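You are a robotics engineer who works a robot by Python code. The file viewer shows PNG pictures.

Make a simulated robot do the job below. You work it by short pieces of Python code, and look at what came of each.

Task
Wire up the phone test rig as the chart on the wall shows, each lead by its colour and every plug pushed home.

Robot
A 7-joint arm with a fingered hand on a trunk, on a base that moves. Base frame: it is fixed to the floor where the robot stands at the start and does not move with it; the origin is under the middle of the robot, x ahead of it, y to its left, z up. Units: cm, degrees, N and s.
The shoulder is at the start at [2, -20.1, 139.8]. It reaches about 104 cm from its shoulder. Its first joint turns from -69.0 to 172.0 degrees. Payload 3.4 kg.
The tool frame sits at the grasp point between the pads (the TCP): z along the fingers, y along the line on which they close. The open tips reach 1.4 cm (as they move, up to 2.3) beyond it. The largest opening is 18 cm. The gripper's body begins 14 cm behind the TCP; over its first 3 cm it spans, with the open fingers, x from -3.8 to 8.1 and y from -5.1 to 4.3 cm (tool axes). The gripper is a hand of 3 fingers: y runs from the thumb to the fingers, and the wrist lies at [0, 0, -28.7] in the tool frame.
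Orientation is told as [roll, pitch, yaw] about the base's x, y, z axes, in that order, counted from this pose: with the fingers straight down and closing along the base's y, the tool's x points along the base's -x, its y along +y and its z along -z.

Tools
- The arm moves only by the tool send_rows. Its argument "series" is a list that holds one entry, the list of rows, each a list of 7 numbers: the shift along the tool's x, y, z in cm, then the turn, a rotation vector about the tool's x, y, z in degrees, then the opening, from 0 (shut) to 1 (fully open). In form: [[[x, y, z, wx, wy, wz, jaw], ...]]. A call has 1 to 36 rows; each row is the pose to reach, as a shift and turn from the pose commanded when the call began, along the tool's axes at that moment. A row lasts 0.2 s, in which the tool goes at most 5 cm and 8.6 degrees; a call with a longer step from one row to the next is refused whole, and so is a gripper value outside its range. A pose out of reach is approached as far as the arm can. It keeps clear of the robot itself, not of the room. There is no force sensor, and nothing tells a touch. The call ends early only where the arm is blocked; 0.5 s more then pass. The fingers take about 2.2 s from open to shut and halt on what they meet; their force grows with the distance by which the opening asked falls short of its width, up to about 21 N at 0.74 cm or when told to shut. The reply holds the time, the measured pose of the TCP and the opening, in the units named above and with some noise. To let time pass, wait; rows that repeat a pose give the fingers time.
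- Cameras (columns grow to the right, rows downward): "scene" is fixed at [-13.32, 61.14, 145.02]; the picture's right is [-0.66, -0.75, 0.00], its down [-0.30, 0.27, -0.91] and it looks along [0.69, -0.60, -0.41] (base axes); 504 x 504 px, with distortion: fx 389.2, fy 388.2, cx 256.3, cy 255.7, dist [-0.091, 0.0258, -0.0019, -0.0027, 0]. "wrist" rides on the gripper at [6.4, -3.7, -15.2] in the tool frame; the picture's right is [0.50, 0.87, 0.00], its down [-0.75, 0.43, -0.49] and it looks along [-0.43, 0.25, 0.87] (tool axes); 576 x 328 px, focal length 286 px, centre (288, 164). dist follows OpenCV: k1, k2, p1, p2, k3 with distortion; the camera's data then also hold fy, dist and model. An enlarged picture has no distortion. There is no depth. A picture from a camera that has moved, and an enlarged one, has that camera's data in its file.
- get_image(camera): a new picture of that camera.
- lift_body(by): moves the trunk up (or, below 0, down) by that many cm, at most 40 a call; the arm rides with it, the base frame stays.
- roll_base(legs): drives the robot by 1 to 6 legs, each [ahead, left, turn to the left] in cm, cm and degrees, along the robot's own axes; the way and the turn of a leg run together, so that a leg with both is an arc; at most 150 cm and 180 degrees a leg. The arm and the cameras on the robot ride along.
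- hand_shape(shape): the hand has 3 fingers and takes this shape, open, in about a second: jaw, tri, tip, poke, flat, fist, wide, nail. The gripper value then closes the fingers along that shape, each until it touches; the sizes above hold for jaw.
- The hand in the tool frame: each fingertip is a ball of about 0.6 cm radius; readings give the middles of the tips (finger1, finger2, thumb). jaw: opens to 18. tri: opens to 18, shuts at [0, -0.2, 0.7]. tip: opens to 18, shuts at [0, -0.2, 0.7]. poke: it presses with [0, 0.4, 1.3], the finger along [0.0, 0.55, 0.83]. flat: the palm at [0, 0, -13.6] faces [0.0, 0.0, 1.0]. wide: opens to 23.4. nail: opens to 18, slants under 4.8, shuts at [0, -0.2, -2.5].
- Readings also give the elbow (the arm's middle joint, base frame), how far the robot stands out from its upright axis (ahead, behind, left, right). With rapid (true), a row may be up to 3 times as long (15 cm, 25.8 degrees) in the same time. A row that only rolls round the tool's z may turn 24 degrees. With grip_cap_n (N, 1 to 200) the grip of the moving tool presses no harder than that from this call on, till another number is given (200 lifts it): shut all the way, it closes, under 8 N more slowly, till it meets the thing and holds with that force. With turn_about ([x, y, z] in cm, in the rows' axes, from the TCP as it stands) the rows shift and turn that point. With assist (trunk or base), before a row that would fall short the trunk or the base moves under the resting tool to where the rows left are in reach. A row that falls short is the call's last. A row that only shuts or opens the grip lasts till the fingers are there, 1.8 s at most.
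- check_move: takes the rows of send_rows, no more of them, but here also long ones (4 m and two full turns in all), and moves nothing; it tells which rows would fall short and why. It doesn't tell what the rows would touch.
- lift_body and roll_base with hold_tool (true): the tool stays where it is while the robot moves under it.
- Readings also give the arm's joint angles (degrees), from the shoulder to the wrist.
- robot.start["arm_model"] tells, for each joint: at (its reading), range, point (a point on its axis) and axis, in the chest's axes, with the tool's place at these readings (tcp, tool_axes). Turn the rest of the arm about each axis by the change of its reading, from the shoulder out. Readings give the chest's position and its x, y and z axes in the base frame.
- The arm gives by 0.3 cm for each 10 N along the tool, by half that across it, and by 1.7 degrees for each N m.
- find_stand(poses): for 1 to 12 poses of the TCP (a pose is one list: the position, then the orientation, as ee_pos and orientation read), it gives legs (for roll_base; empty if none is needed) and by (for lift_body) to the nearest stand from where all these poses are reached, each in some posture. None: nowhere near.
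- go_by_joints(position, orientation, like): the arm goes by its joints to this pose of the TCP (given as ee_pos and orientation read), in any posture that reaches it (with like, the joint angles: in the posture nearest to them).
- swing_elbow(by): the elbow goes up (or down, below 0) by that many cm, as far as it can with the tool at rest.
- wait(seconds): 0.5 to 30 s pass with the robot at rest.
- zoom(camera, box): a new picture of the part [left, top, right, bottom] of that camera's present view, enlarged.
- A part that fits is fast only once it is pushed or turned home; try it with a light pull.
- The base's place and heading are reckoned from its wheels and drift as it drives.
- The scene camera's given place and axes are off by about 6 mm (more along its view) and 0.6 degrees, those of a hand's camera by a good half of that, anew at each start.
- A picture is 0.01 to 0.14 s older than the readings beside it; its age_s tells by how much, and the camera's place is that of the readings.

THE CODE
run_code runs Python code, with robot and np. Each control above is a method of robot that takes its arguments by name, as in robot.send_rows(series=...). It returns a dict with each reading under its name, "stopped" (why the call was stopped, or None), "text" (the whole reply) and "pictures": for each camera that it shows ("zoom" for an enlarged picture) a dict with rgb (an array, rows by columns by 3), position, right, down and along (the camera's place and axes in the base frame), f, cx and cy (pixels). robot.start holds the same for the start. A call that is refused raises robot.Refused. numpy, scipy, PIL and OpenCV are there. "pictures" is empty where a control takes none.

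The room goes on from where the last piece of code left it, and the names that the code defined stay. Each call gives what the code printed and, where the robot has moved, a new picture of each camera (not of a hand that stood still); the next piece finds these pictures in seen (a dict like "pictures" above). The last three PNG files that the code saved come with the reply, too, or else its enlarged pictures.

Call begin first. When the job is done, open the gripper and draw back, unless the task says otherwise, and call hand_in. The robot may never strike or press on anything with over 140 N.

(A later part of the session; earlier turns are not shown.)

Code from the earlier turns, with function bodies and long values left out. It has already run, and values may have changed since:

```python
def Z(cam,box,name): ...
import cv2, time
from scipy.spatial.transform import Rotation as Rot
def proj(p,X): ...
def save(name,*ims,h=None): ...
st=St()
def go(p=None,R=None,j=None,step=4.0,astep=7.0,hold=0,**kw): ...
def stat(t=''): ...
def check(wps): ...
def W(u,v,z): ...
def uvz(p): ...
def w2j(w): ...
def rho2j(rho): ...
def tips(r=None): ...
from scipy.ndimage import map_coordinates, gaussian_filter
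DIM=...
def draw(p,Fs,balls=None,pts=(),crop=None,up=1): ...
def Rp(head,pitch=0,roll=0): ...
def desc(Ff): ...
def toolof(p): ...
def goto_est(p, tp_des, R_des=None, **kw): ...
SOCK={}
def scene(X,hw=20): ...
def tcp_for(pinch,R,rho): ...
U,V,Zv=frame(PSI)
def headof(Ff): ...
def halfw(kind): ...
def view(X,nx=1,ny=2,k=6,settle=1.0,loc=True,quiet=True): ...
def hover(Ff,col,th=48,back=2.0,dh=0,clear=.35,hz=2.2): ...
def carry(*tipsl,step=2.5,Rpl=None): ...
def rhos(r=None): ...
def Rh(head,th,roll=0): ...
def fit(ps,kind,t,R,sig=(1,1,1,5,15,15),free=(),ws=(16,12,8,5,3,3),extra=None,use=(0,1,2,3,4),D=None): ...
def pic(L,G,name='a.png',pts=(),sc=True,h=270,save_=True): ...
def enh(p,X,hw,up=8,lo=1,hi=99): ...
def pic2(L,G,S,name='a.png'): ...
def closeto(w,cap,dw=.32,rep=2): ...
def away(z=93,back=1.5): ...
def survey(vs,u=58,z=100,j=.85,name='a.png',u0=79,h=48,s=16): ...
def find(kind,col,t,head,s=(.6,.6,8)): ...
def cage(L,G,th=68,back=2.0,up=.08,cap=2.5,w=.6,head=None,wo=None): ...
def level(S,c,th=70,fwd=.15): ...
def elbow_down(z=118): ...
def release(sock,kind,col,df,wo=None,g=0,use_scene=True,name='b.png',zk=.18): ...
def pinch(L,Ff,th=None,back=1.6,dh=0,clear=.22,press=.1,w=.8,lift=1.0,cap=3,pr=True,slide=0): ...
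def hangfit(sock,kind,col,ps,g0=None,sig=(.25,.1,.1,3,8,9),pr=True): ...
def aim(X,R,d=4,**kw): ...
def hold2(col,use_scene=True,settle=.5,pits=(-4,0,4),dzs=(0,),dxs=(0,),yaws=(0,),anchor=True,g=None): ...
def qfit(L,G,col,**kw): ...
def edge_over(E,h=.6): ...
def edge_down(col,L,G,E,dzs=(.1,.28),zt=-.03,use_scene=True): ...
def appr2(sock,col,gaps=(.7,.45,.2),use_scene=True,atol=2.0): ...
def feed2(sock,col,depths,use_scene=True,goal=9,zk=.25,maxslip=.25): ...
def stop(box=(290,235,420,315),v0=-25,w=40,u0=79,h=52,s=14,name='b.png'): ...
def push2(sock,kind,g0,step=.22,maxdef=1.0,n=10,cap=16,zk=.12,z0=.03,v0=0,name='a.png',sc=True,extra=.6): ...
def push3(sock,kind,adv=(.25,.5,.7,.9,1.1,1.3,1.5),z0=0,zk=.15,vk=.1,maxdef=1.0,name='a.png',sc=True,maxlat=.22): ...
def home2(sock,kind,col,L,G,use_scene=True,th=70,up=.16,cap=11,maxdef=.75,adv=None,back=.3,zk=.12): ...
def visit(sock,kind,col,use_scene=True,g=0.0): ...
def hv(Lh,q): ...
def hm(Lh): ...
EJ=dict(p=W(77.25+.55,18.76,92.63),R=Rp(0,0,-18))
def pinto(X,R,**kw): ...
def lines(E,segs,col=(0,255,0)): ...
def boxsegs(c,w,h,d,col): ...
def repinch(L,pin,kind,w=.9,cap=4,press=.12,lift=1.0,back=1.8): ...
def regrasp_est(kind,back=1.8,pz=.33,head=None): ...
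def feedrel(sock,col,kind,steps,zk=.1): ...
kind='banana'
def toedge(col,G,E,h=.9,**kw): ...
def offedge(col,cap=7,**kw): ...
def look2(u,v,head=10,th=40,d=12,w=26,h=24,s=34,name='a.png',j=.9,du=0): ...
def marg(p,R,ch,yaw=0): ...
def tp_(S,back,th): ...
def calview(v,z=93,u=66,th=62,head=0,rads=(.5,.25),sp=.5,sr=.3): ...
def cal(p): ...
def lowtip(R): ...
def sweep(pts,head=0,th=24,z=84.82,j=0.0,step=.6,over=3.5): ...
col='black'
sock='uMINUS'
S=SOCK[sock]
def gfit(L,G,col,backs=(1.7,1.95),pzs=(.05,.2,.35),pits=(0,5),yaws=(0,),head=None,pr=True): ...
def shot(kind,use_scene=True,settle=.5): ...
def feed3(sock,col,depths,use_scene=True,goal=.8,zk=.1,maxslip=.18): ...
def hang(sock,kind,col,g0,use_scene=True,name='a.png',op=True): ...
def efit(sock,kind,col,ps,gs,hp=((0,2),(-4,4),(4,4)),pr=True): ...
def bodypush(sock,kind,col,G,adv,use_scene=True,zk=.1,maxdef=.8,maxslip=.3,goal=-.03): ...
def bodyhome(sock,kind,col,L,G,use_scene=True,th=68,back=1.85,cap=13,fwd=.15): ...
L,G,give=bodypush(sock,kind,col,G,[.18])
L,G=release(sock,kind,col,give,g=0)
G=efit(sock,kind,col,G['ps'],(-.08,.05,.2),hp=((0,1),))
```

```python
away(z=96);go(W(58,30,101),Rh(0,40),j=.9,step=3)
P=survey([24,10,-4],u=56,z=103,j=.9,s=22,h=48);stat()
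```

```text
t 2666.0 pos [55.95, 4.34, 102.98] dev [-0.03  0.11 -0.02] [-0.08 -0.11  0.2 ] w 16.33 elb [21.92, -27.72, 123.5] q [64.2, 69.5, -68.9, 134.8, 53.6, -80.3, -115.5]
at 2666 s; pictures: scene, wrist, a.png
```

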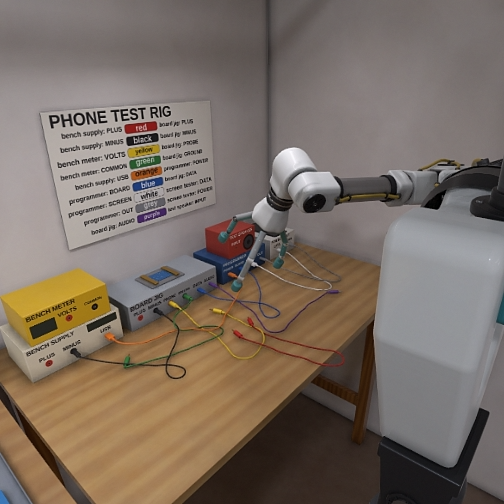

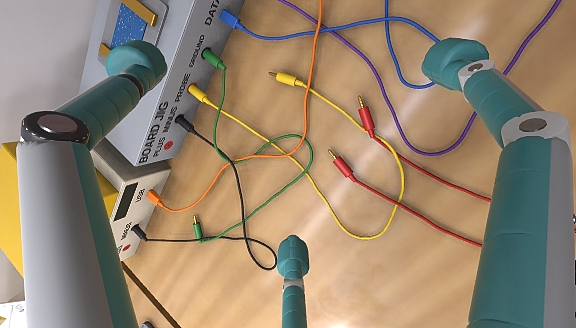

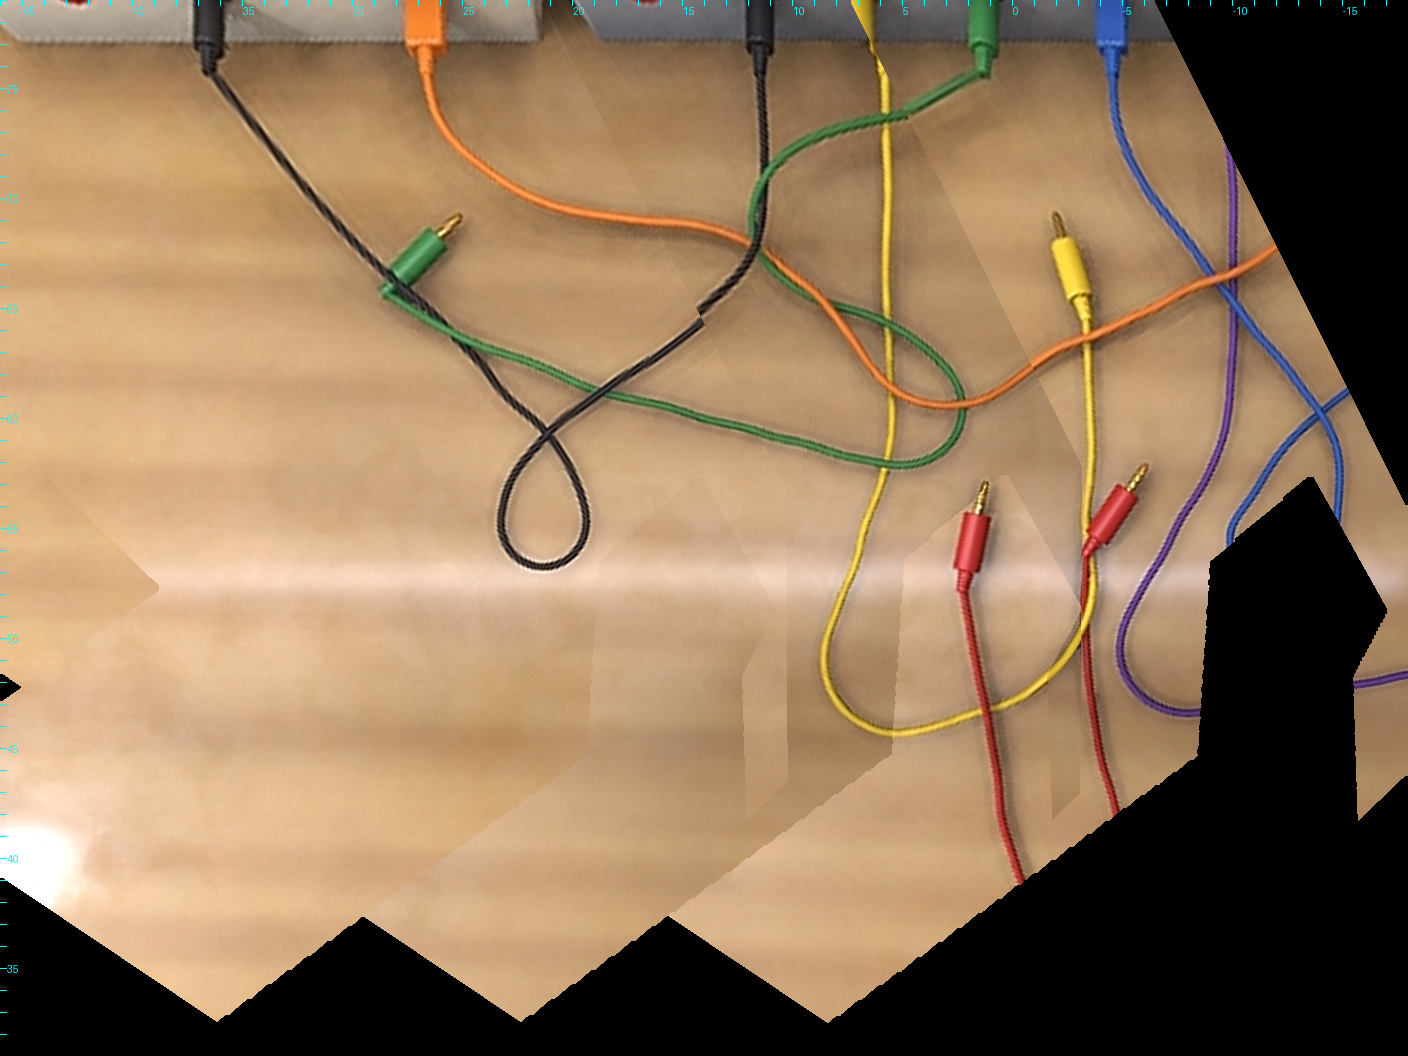

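```python
col='green'
go(W(60,24,99),Rh(-15,42),j=.3,step=3,astep=6);elbow_down(112)
R=Rh(-38,36);r=check([(W(68.9,25.5,85.4),R),(W(66.5,28,85.4),R),(W(64,30.5,85.4),Rh(-35,50))])
aim(W(67.8,26.6,84.6),R,d=6,j=.25,step=2,astep=5);stat()
L,G=find(kind,col,W(68.2,26.1,84.6),-46,s=(.4,.3,6));pic(L,G,'b.png')
```

```text
every row is in reach
fingertips at the last pose, as now bent (base frame): [[57.1, 37.1, 83.6], [59.7, 42.3, 83.5], [61.2, 38.3, 87.5]]
 t 2670.5 pos [60.2, 35.31, 89.8] dev [-0.03  0.02  0.06] [ 0.09 -0.05 -0.  ] w 4.51 elb [34.89, 8.94, 110.76] q [60.4, 5.7, -83.7, 86.1, 26.3, -105.6, -68.3]
find sh [68.12 26.08 84.61] head -44.2 pitch 0.0 roll -0.0 n [153, 84] inl [0.91, 0.79]
at 2671 s; pictures: scene, wrist, b.png
```

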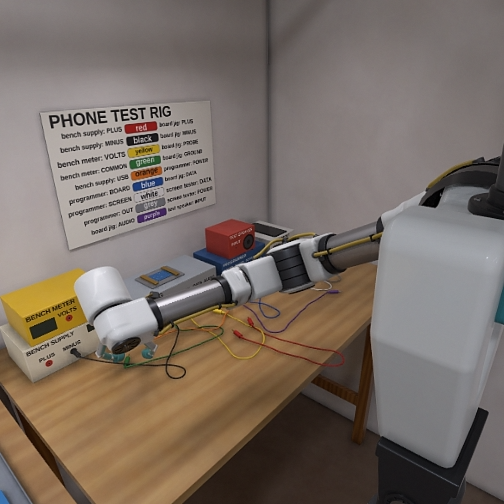

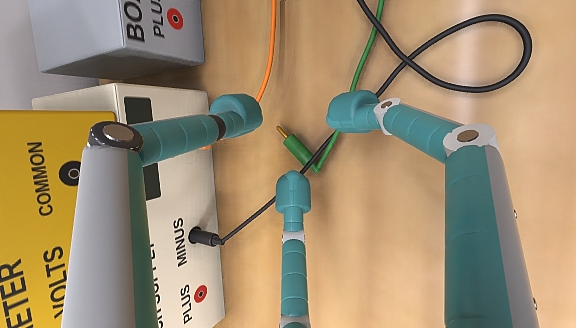

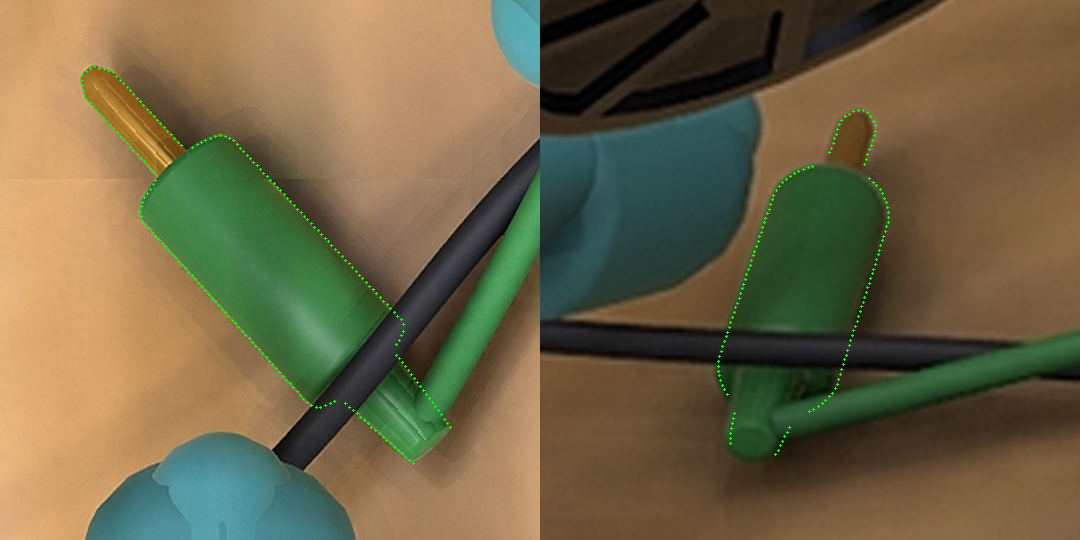

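```python
DIM['pin']=dict(DIM['banana']);DIM['pin']['R']=.3
L,G=hover(G,col,th=34,back=-.9,dh=5);H=dict(G);H['kind']='pin'
pinch(L,H,th=34,back=-.9,dh=5,clear=.3,press=0,w=.15,cap=3,lift=0)
ims=[];ax=G['R'][:,0]*[1,1,0]
for k in range(3):
    go(st.p-1.1*ax+[0,0,.03],step=.35,hold=1);Lk=view(st.p-1.5*ax,1,1,3.5,settle=.5);ims.append(Lk['rgb']);print(tips()[:2].round(2).tolist(),rhos())
save('a.png',*ims)
```

```text
hover sh [68.11 26.07 84.62] head -44.3 pitch 0.1 roll 0.0 n [207] inl [0.92] sd [0.01 0.01 0.02 0.01 0.45 0.2 ]
 shut t 2684.3 z [85.02 84.99 85.53] [0.74 0.81 0.67] 0.57 dev [-0.05 -0.01  0.11]
[[67.66, 25.8, 85.04], [68.59, 26.9, 85.01]] [0.74 0.81 0.67]
[[66.86, 26.4, 84.78], [67.6, 27.38, 84.89]] [0.71 0.71 0.61]
[[66.29, 27.32, 85.02], [67.11, 28.23, 85.09]] [0.66 0.63 0.67]
at 2690 s; pictures: scene, wrist, a.png
```

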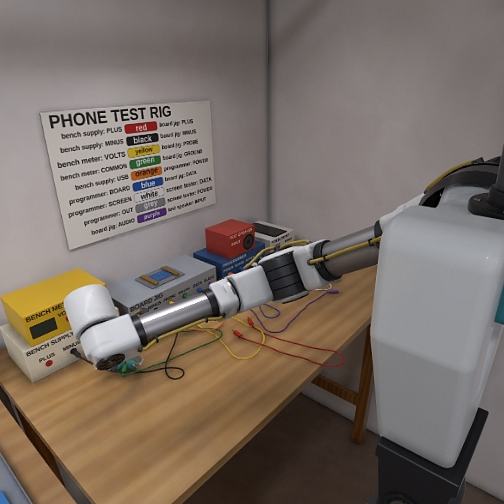

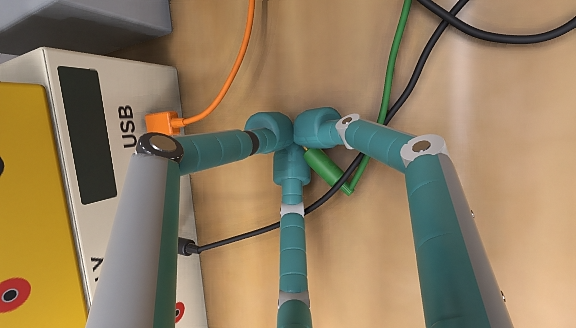

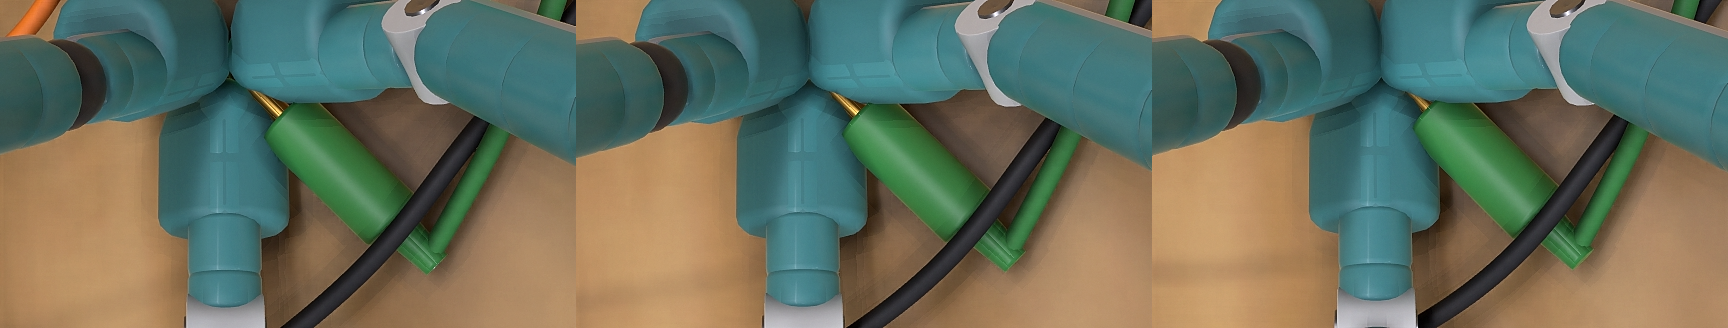

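```python
ims=[]
for k in range(3):
    go(st.p-1.1*ax-[0,0,.04],step=.35,hold=1);Lk=view(st.p-1.5*ax,1,1,3.5,settle=.5);ims.append(Lk['rgb']);print(tips()[:2].round(2).tolist(),rhos())
save('a.png',*ims);stat()
```

```text
[[65.33, 27.96, 84.91], [66.15, 28.87, 84.98]] [0.66 0.63 0.67]
[[64.53, 28.74, 84.88], [65.35, 29.64, 84.95]] [0.66 0.63 0.67]
[[63.88, 29.62, 84.85], [64.57, 30.57, 84.93]] [0.58 0.63 0.67]
 t 2695.5 pos [58.9, 39.27, 85.55] dev [-0.06  0.02  0.03] [-0.36 -0.23  0.12] w 0.3 elb [33.35, 12.94, 109.55] q [58.0, -0.6, -85.1, 76.6, 25.7, -101.8, -66.8]
at 2696 s; pictures: scene, wrist, a.png
```

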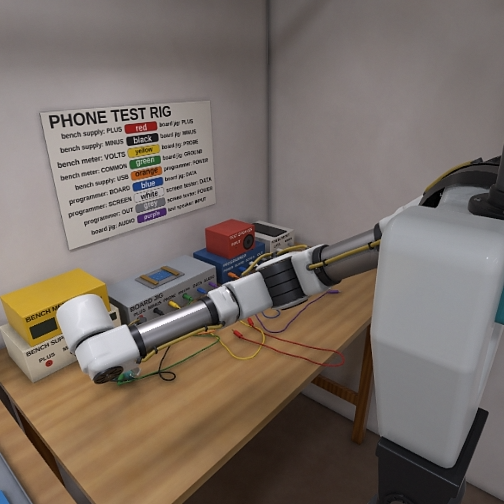

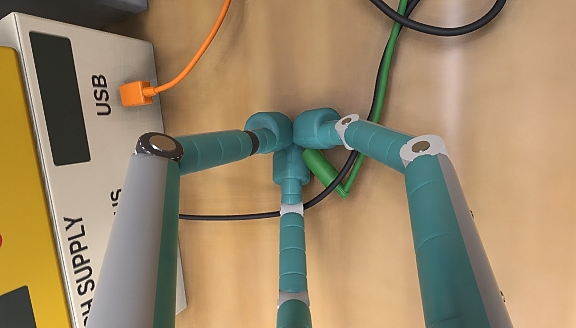

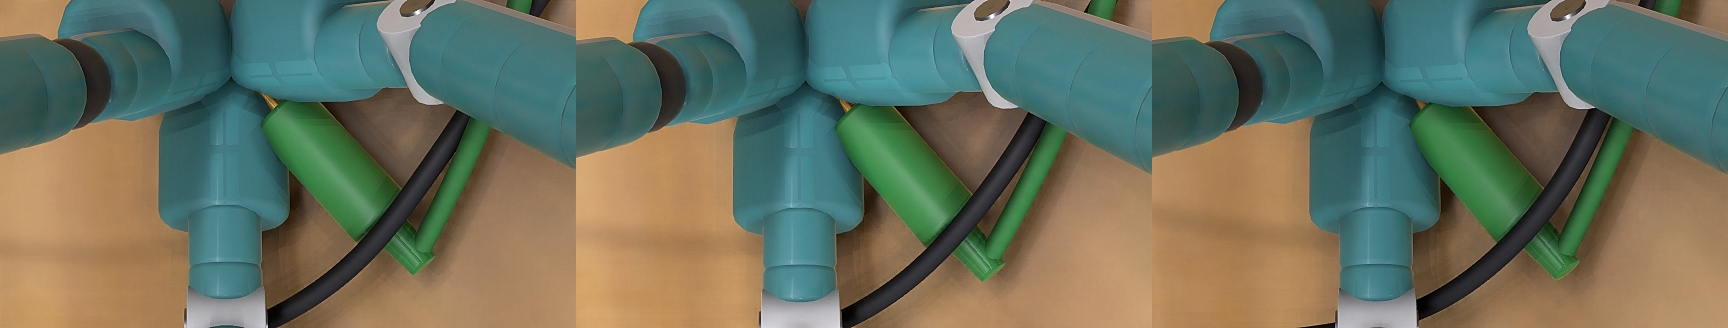

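```python
go(j=w2j(1.6),hold=1);go(st.p+[0,0,3],step=1)
go(st.p+[0,0,3],Rh(-15,40),step=1.5,astep=5)
q=look2(64,30,head=0,th=40,d=11,j=.6,w=22,h=22,s=40);stat();Z('scene',(60,330,200,420),'b.png')
```

```text
t 2702.4 pos [55.05, 34.14, 93.72] dev [-0.02 -0.11 -0.  ] [ 0.08  0.11 -0.  ] w 10.83 elb [34.95, -4.78, 112.83] q [62.7, 26.0, -90.6, 117.9, 21.6, -91.6, -88.9]
at 2702 s; pictures: scene, wrist, a.png, b.png
```

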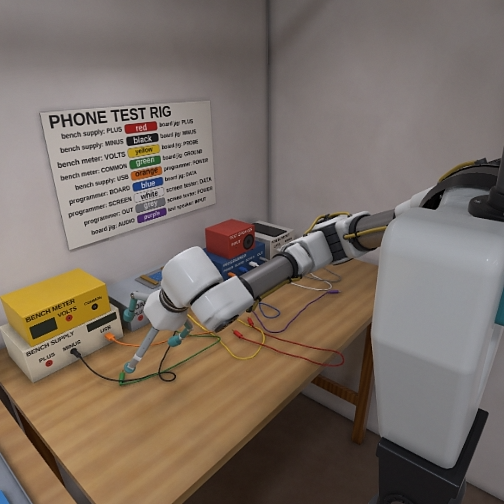

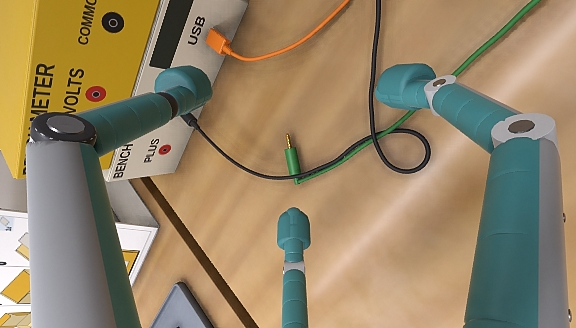

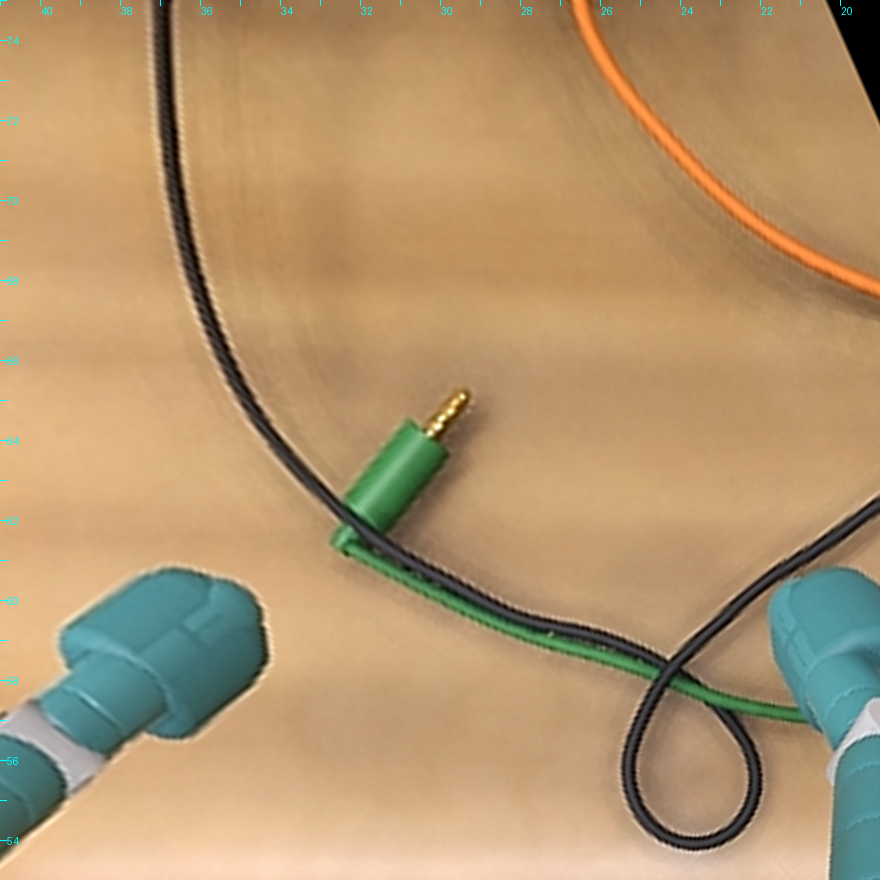

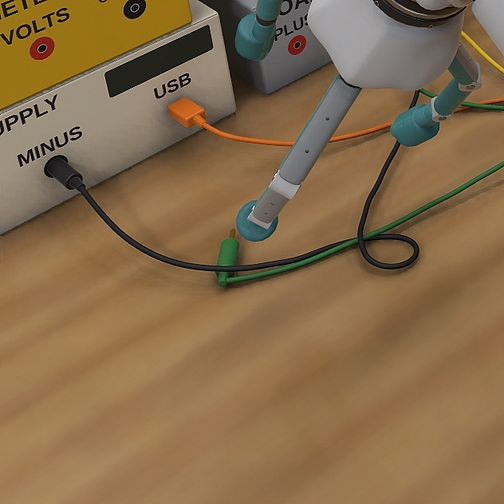

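```python
Zs=scene(W(66,34,85),hw=50)
def vline(p,u,z,v0,v1):
    vs=np.arange(v0,v1,.03);X=np.array([W(u,v,z) for v in vs]);uv=proj(p,X);g=p['rgb'].astype(float).mean(2)
    val=map_coordinates(g,[uv[:,1]-.5,uv[:,0]-.5],order=1);w=np.clip(np.median(val)*.6-val,0,None);return (vs*w).sum()/max(w.sum(),1e-6)
for u in (64.5,65.5,66.5,68):
    zs=np.arange(84.3,87,.1);a=np.array([vline(q,u,z,32.6,38) for z in zs]);b=np.array([vline(Zs,u,z,32.6,38) for z in zs]);k=np.argmin(abs(a-b));print(u,round(zs[k],2),a[k].round(2),b[k].round(2),(a-b)[[0,-1]])
```

```text
64.5 85.6 34.11 34.06 [ 1.69 -1.56]
65.5 85.8 34.54 34.48 [ 1.9  -1.27]
66.5 86.1 34.8 34.84 [ 2.04 -1.03]
68 86.3 35.09 35.06 [ 2.24 -0.73]
at 2702 s; pictures: 4299_zoom.png
```

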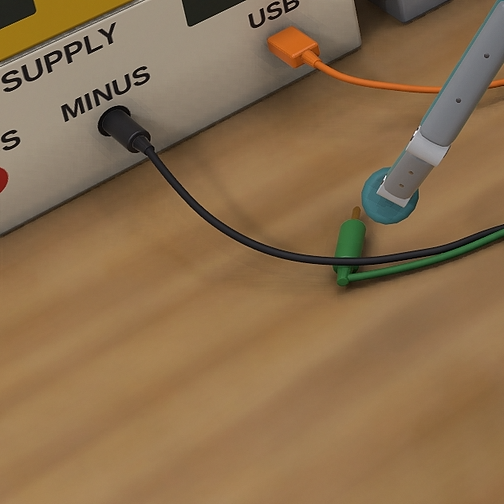

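```python
R=Rh(18,36);X=W(65.6,34.52,85.72);rho=1.35
go(tcp_for(X,R,rho)+[0,0,3.5],R,j=rho2j(rho),step=2,astep=5);L=view(X,1,1,4,settle=.7)
goto_est(L,tcp_for(X,R,rho),R,step=.6,hold=1);L=view(X,1,1,4,settle=.5);im0=draw(L,[],pts=[X])
go(st.p+tcp_for(X,R,.7)-tcp_for(X,R,rho),j=w2j(.8),hold=1,grip_cap_n=3);closeto(.1,3);print(rhos())
go(st.p+[0,0,2.0],step=.5,hold=1);L=view(st.p-2*U,1,1,2.5,settle=.5);save('a.png',im0,L['rgb']);Z('scene',(60,330,200,420),'b.png')
```

```text
[0.78 0.73 0.86]
at 2712 s; pictures: scene, wrist, a.png, b.png
```

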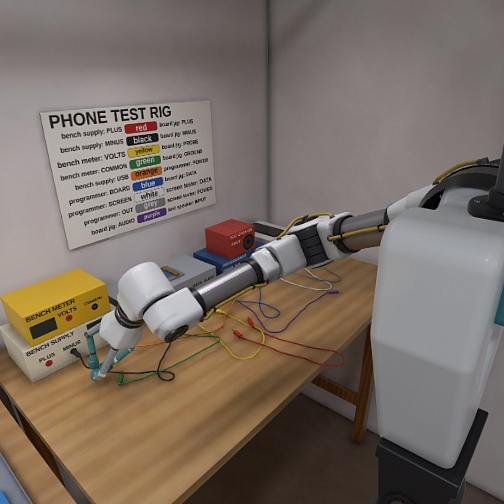

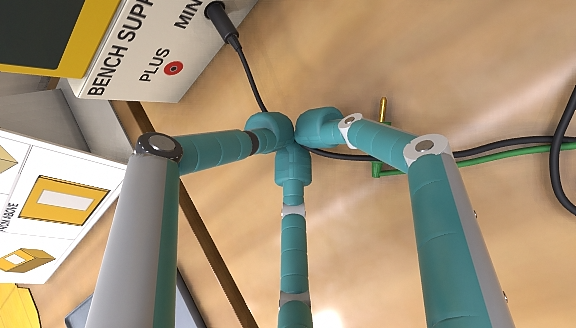

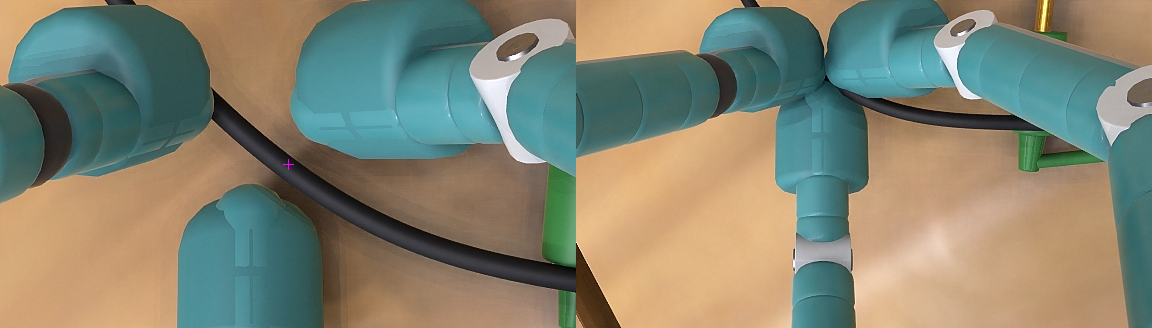

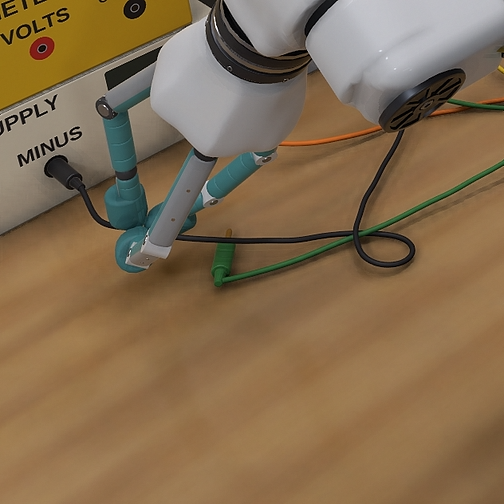

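```python
pinto(W(66.8,31.5,87.8),Rh(25,38),step=.7,astep=3);pinto(W(68.9,29.0,87.5),Rh(30,38),step=.7,astep=3);pinto(W(69.0,29.1,86.2),Rh(30,38),step=.5,hold=1)
go(j=w2j(1.7),hold=2);go(st.p+W(0,0,4),step=1)
q=look2(64,30,head=0,th=40,d=11,j=.6,w=22,h=22,s=40);Z('scene',(60,330,200,420),'b.png')
```

```text
at 2722 s; pictures: scene, wrist, a.png, b.png
```

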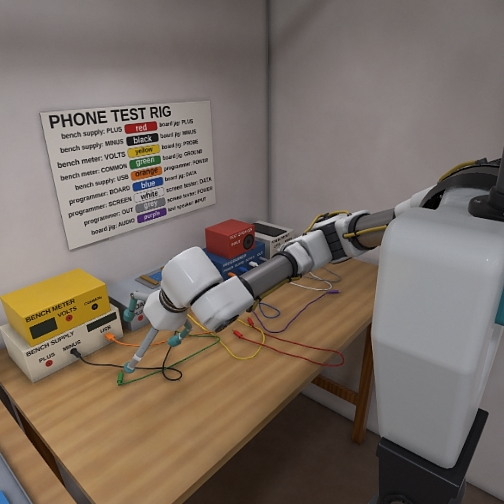

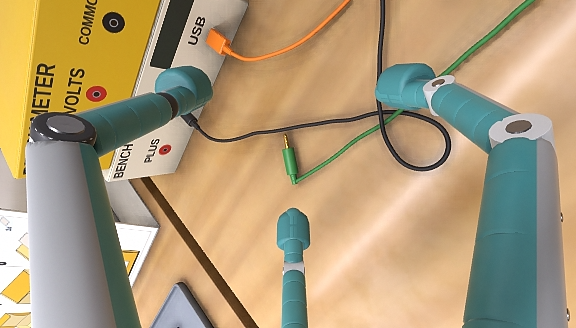

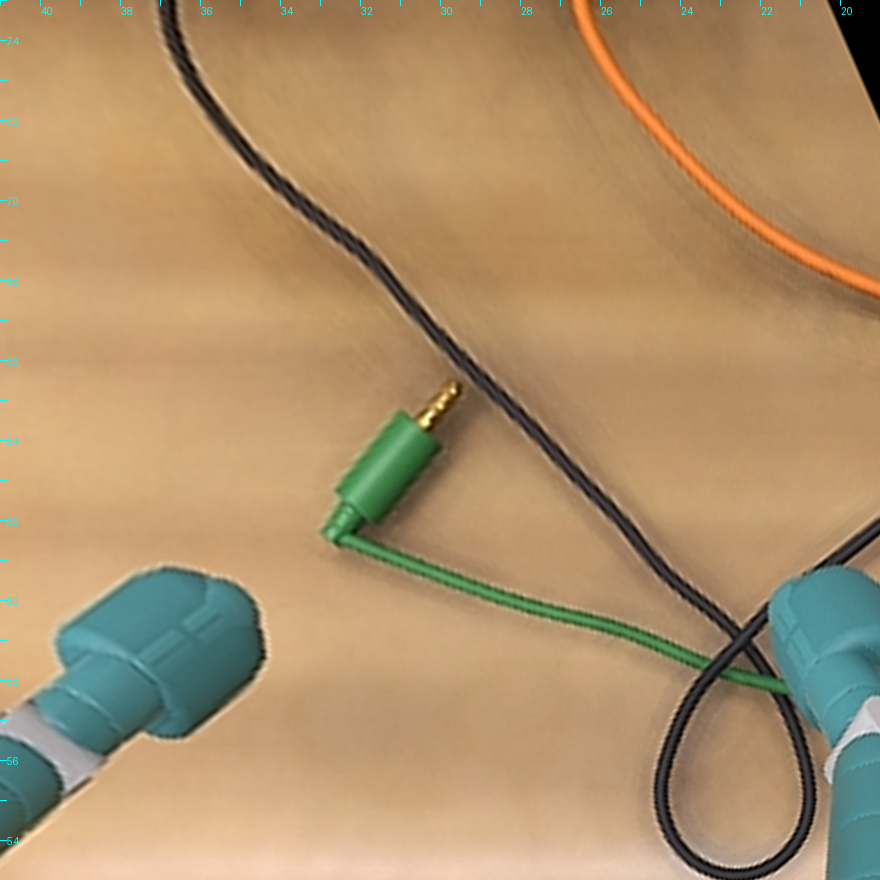

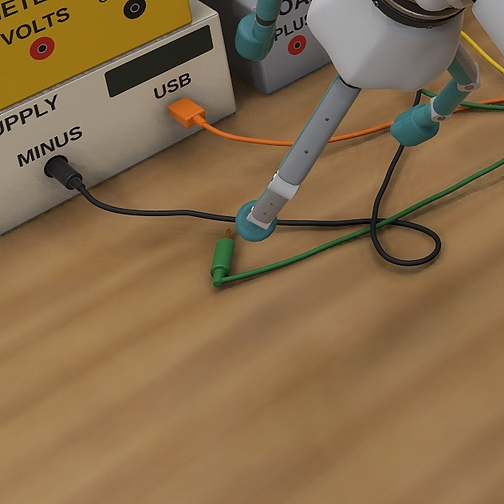

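```python
sock='mCOMMON';S=SOCK[sock];col='green'
aim(W(63,31.6,84.6),Rh(-30,48),d=6,j=.25,step=2,astep=5)
L,G=find(kind,col,W(64.1,30.6,84.6),-38,s=(.4,.3,6))
L,G=hover(G,col,th=50,back=1.65,dh=5)
pinch(L,G,th=50,back=1.65,dh=5,press=.24,w=.8,cap=2.5,lift=0)
go(grip_cap_n=4,hold=2);print(tips(),rhos());go(st.p+[0,0,1.3],step=.4)
L,G=shot(kind,use_scene=False);G=gfit(L,G,col,head=headof(G)+3,backs=(1.6,1.8),pits=(-3,2));pic(L,G);stat()
```

```text
find sh [64.23 30.39 84.61] head -39.0 pitch -0.1 roll -0.0 n [179, 0] inl [0.92, 0]
hover sh [64.21 30.41 84.62] head -39.4 pitch -0.2 roll -0.0 n [198] inl [0.93] sd [0.01 0.01 0.02 0.01 0.32 0.18]
 shut t 2736.6 z [84.87 84.87 85.9 ] [1.17 1.17 0.93] 1.43 dev [ 0.03 -0.01  0.12]
[[62.4  30.72 84.89]
 [63.64 32.42 84.92]
 [63.63 31.13 85.83]] [1.1  1.12 0.83]
[88, 85, 83, 60, 54, 53] sh [64.25 30.34 85.74] head -40.5 pitch -1.6 roll 0.1 n [102] inl [0.86] pin [-1.65 -0.03  0.27] [1.09 1.12 0.83]
 t 2739.9 pos [57.51, 40.45, 86.81] dev [ 0.02 -0.08  0.05] [-0.16 -0.25  0.04] w 1.14 elb [32.01, 14.46, 107.65] q [56.6, -2.9, -94.9, 78.1, 12.7, -105.8, -63.0]
at 2740 s; pictures: scene, wrist, a.png
```

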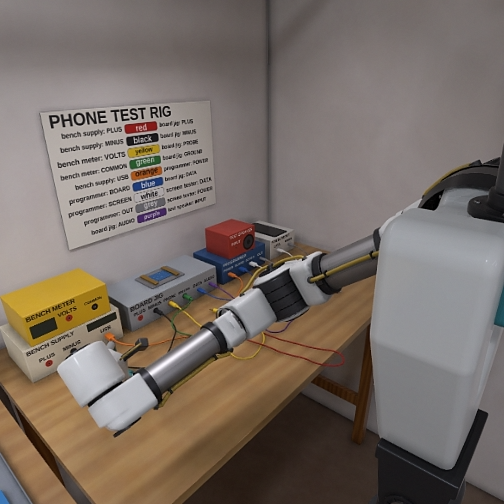

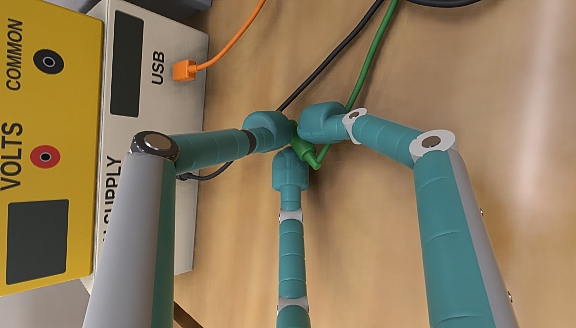

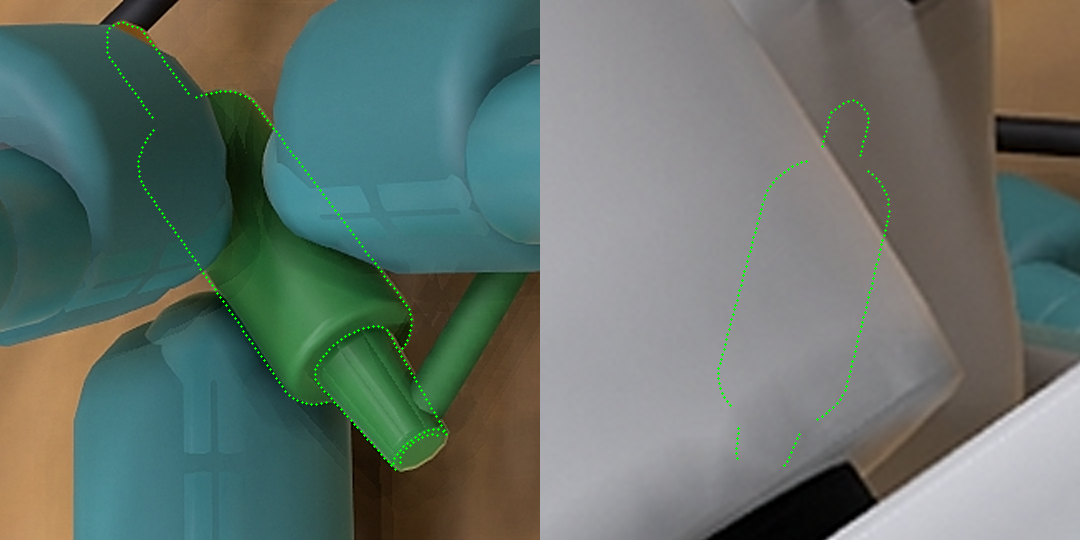

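```python
E=EJ
carry(W(67,29,87.5),step=.8,Rpl=Rp(-20));carry(W(71.5,25,89.5),step=.8,Rpl=Rp(-3));L,G=hold2(col,pits=(-3,0,4),yaws=(0,4));print(G['pin'])
if G['pin'][2]<.45:
    carry(W(72.5,20.5,93),step=.8,Rpl=Rp(0,3,-10));tg=edge_over(E,.8)
    carry(tg+W(-5,0,1.5),step=1.0,Rpl=E['R']@Rot.from_euler('y',-5,degrees=True).as_matrix());L,G=hold2(col,pits=(0,5),dzs=(0,.1))
pic(L,G);stat()
```

```text
pin [-1.6   0.03  0.18]
   sh [69.91 24.84 89.63] head -3.0 pitch 0.7 roll 0.0 n [101, 8] inl [0.94, 1.0] tip [71.38 24.76 89.64] [1.09 1.12 0.83]
[-1.6   0.03  0.18]
pin [-1.6   0.03  0.19]
   sh [74.42 18.66 94.79] head 1.6 pitch 4.2 roll -18.3 n [93, 17] inl [0.95, 1.0] tip [75.89 18.7  94.89] [1.09 1.12 0.83]
 t 2748.3 pos [68.96, 29.3, 95.42] dev [ 0.09 -0.   -0.04] [-0.26 -0.07 -0.01] w 1.12 elb [37.2, -5.51, 118.79] q [74.4, 28.2, -105.9, 102.8, 11.4, -77.4, -98.1]
at 2748 s; pictures: scene, wrist, a.png
```

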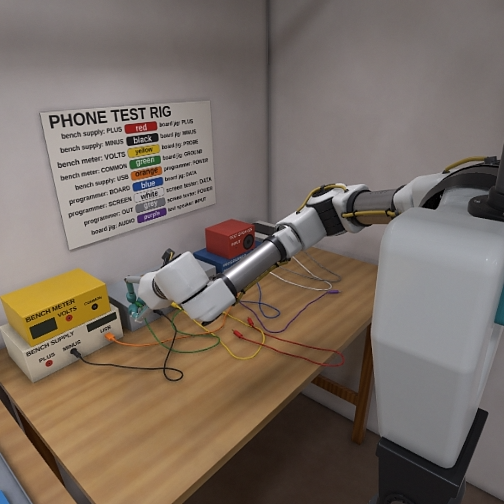

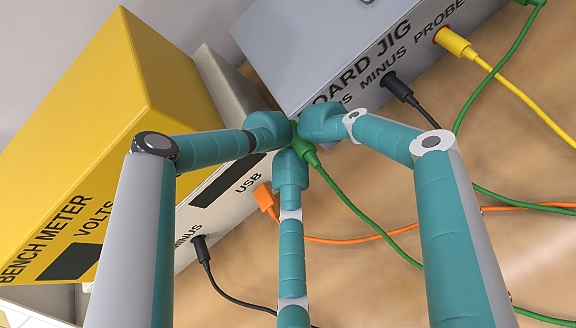

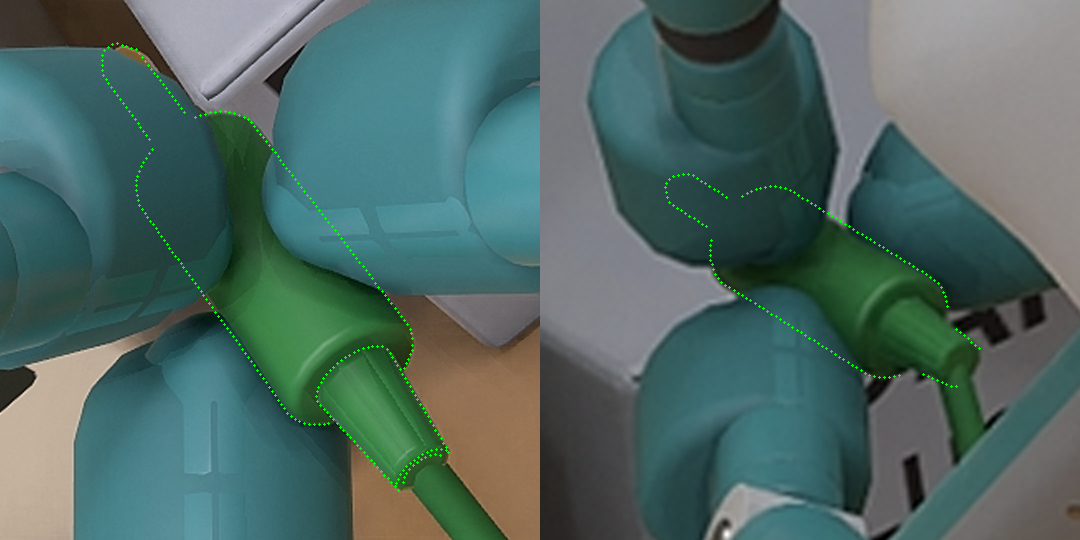

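```python
L,G=toedge(col,G,E);e=G['t']+G['R'][:,0]*G['pin'][0]-E['p'];p0=st.p-e
go(p0+[0,0,.3],step=.4,hold=1);go(p0+[0,0,.0],step=.2,hold=1);go(grip_cap_n=2,hold=2);L,G=hold2(col,pits=(-4,0),dzs=(0,))
L,G=edge_down(col,L,G,E,dzs=(.2,.38,.55),zt=.0)
```

```text
pin [-1.59  0.04  0.2 ]
   sh [79.31 18.75 93.56] head 1.4 pitch 2.9 roll -18.3 n [95, 13] inl [0.8, 1.0] tip [80.78 18.79 93.64] [1.09 1.12 0.83]
pin [-1.7  -0.03  0.2 ]
   sh [79.46 18.77 92.65] head 1.7 pitch 0.9 roll -18.2 n [98, 16] inl [0.89, 0.94] tip [80.93 18.81 92.67] [1.16 1.08 0.99]
pin [-1.56 -0.01  0.1 ]
   sh [79.44 18.75 92.61] head 1.6 pitch -0.4 roll -18.2 n [102, 11] inl [0.86, 0.91] tip [80.91 18.79 92.6 ] [1.2  1.02 0.99]
   off [ 0.08 -0.05 -0.01]
pin [-1.71  0.04  0.1 ]
   sh [79.49 18.74 92.54] head 1.6 pitch -0.8 roll -18.2 n [104, 12] inl [0.91, 0.92] tip [80.96 18.78 92.52] [1.2  1.16 0.99]
   off [-0.02 -0.07 -0.06]
pin [-1.65  0.01 -0.02]
   sh [79.48 18.69 92.58] head 1.7 pitch -0.1 roll -18.2 n [113, 14] inl [0.88, 0.93] tip [80.95 18.73 92.58] [1.29 1.06 1.09]
   off [ 0.02 -0.12 -0.05]
at 2759 s; pictures: scene, wrist, a.png
```

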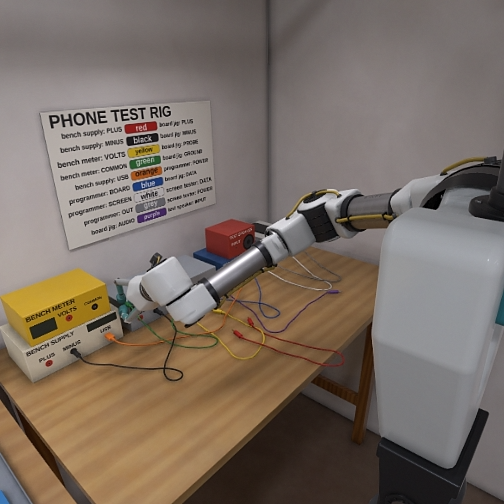

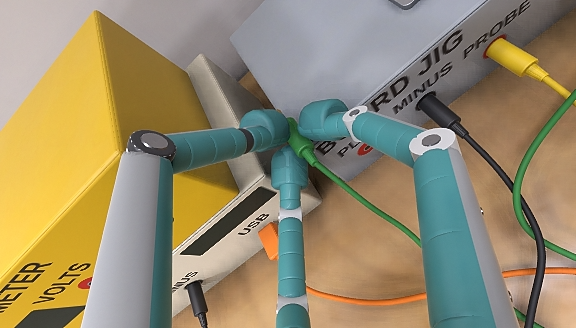

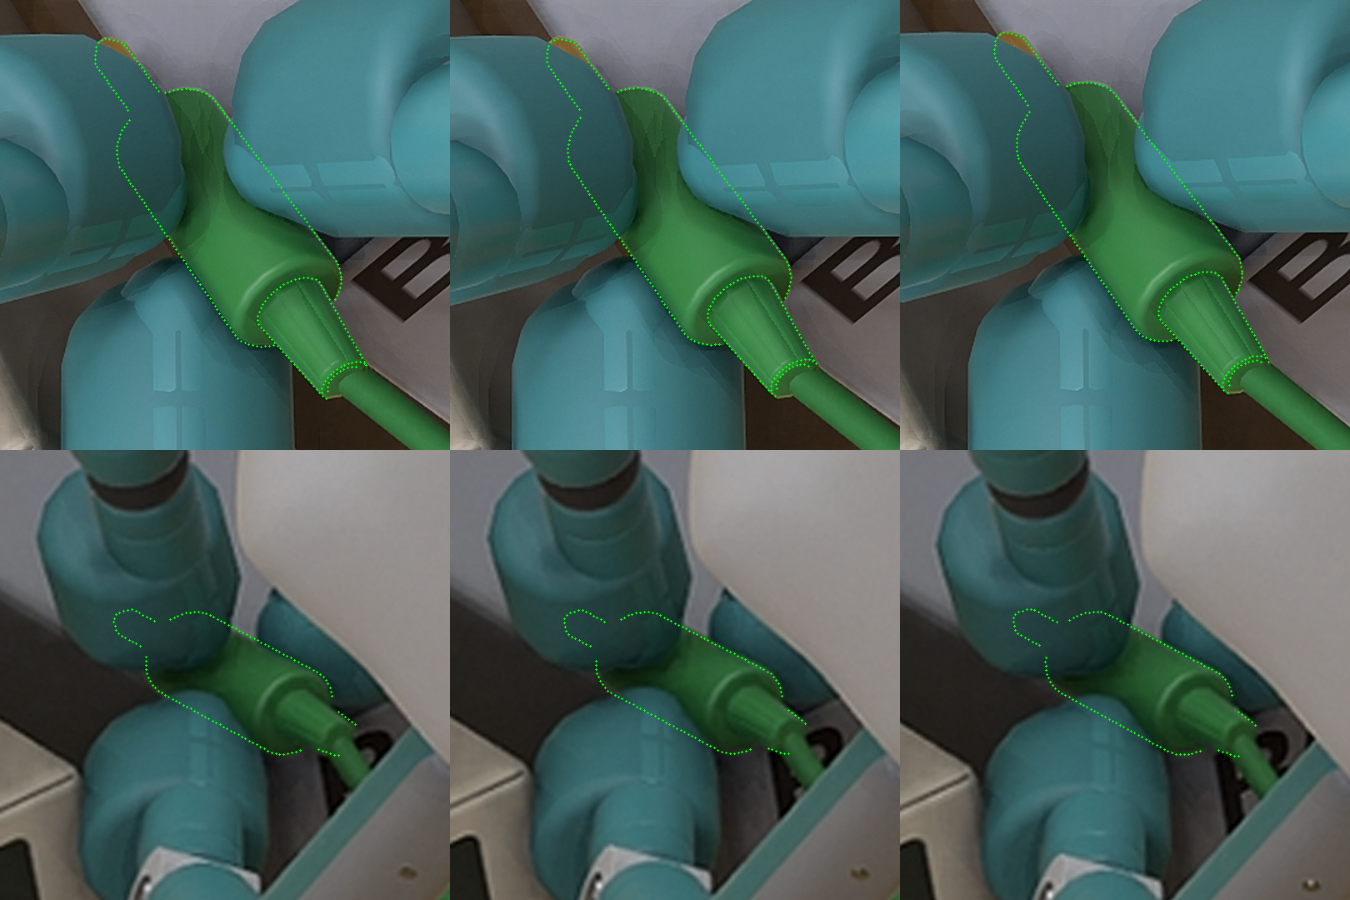

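```python
L,G=offedge(col,cap=5.5)
carry(W(73,24,97),S-3.5*U+2.5*Zv+1.5*V,step=1.0);carry(S-4*U,step=.8)
L,G=shot(kind);G=gfit(L,G,col,backs=(1.65,),pzs=(0,.12),pits=(-3,0,4));pic(L,G);stat();Z('scene',(40,250,260,420),'b.png')
```

```text
pin [-1.57  0.   -0.01]
   sh [79.38 18.68 93.52] head -0.3 pitch -0.4 roll -18.2 n [84, 11] inl [0.93, 1.0] tip [80.85 18.67 93.51] [1.17 0.91 0.75]
[119, 115, 115, 114, 87, 78] sh [71.79 27.35 96.04] head 1.7 pitch -1.9 roll -0.2 n [91, 16] inl [0.96, 1.0] pin [-1.6  -0.05  0.05] [1.26 0.96 0.68]
 t 2768.3 pos [65.09, 37.45, 96.78] dev [ 0.03  0.04 -0.04] [-0.24 -0.03 -0.12] w 1.02 elb [36.8, -4.2, 116.42] q [69.7, 25.2, -99.8, 105.3, 8.0, -74.3, -86.5]
at 2768 s; pictures: scene, wrist, a.png, b.png
```

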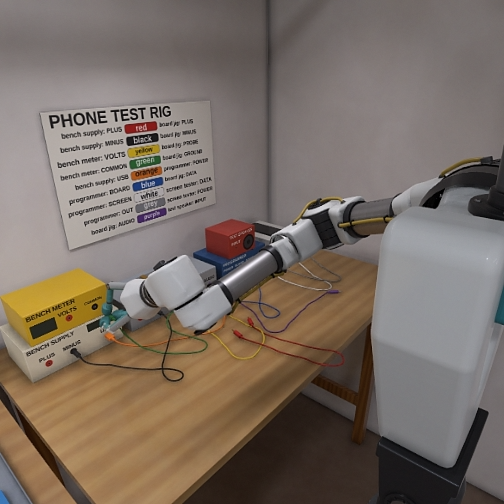

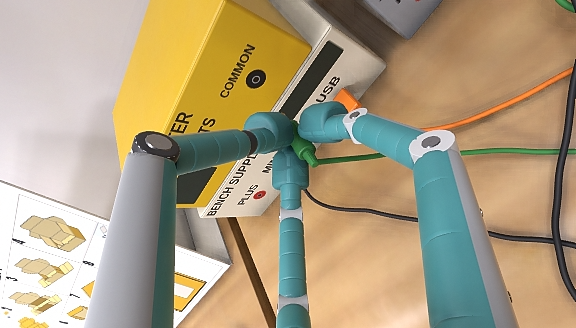

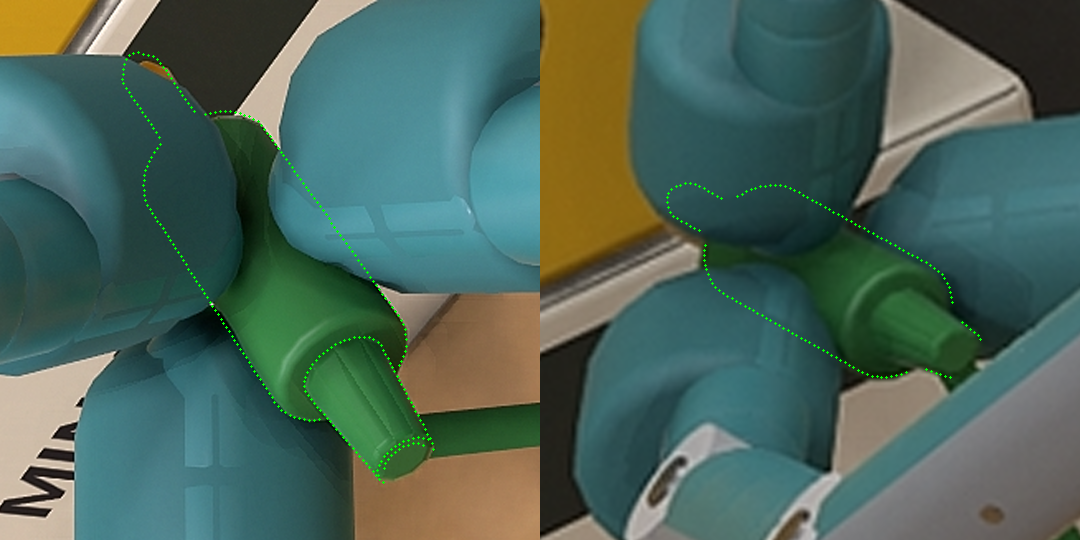

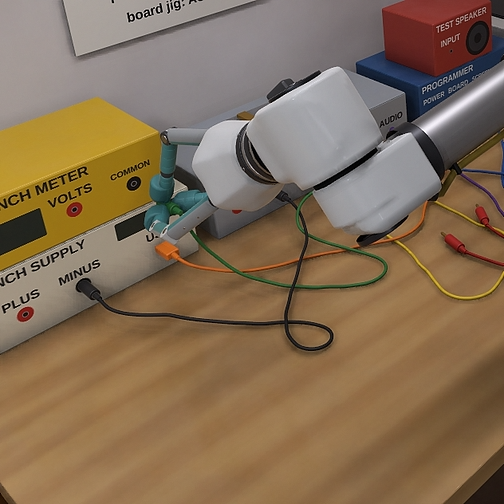

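```python
Zs=scene(S);Lw=view(S,1,1,6,settle=.5);ring=[S,S+.8*V,S-.8*V,S+.8*Zv,S-.8*Zv]
save('b.png',draw(enh(Zs,S,60,4),[],pts=ring),draw(enh(Lw,S,120,2),[],pts=ring))
carry(S-3*U,step=.8);L,G=shot(kind);G=gfit(L,G,col,backs=(1.55,1.65),pzs=(0,.12),pits=(-3,0))
L,G=appr2(sock,col);pic(L,G,'c.png',pts=[S]);st.ref=dict(st.g)
```

```text
[118, 117, 113, 110, 110, 110] sh [72.69 27.37 96.06] head 1.4 pitch -1.9 roll -0.1 n [97, 15] inl [0.93, 0.93] pin [-1.61 -0.07  0.08] [1.26 0.95 0.62]
 appr [-0.73 -0.08 -0.01] dtip [ 0.02 -0.1   0.07] drot [ 0.  -0.9 -1.9] [98, 13] [0.82, 0.85]
 appr [-0.43  0.16 -0.03] dtip [0.02 0.01 0.02] drot [ 0.  -0.5  0. ] [96, 15] [0.84, 0.8]
 appr [-0.19  0.04 -0.17] dtip [-0.    0.01 -0.05] drot [-0.   0.5  0.2] [92, 14] [0.87, 0.86]
at 2776 s; pictures: scene, wrist, b.png, c.png
```

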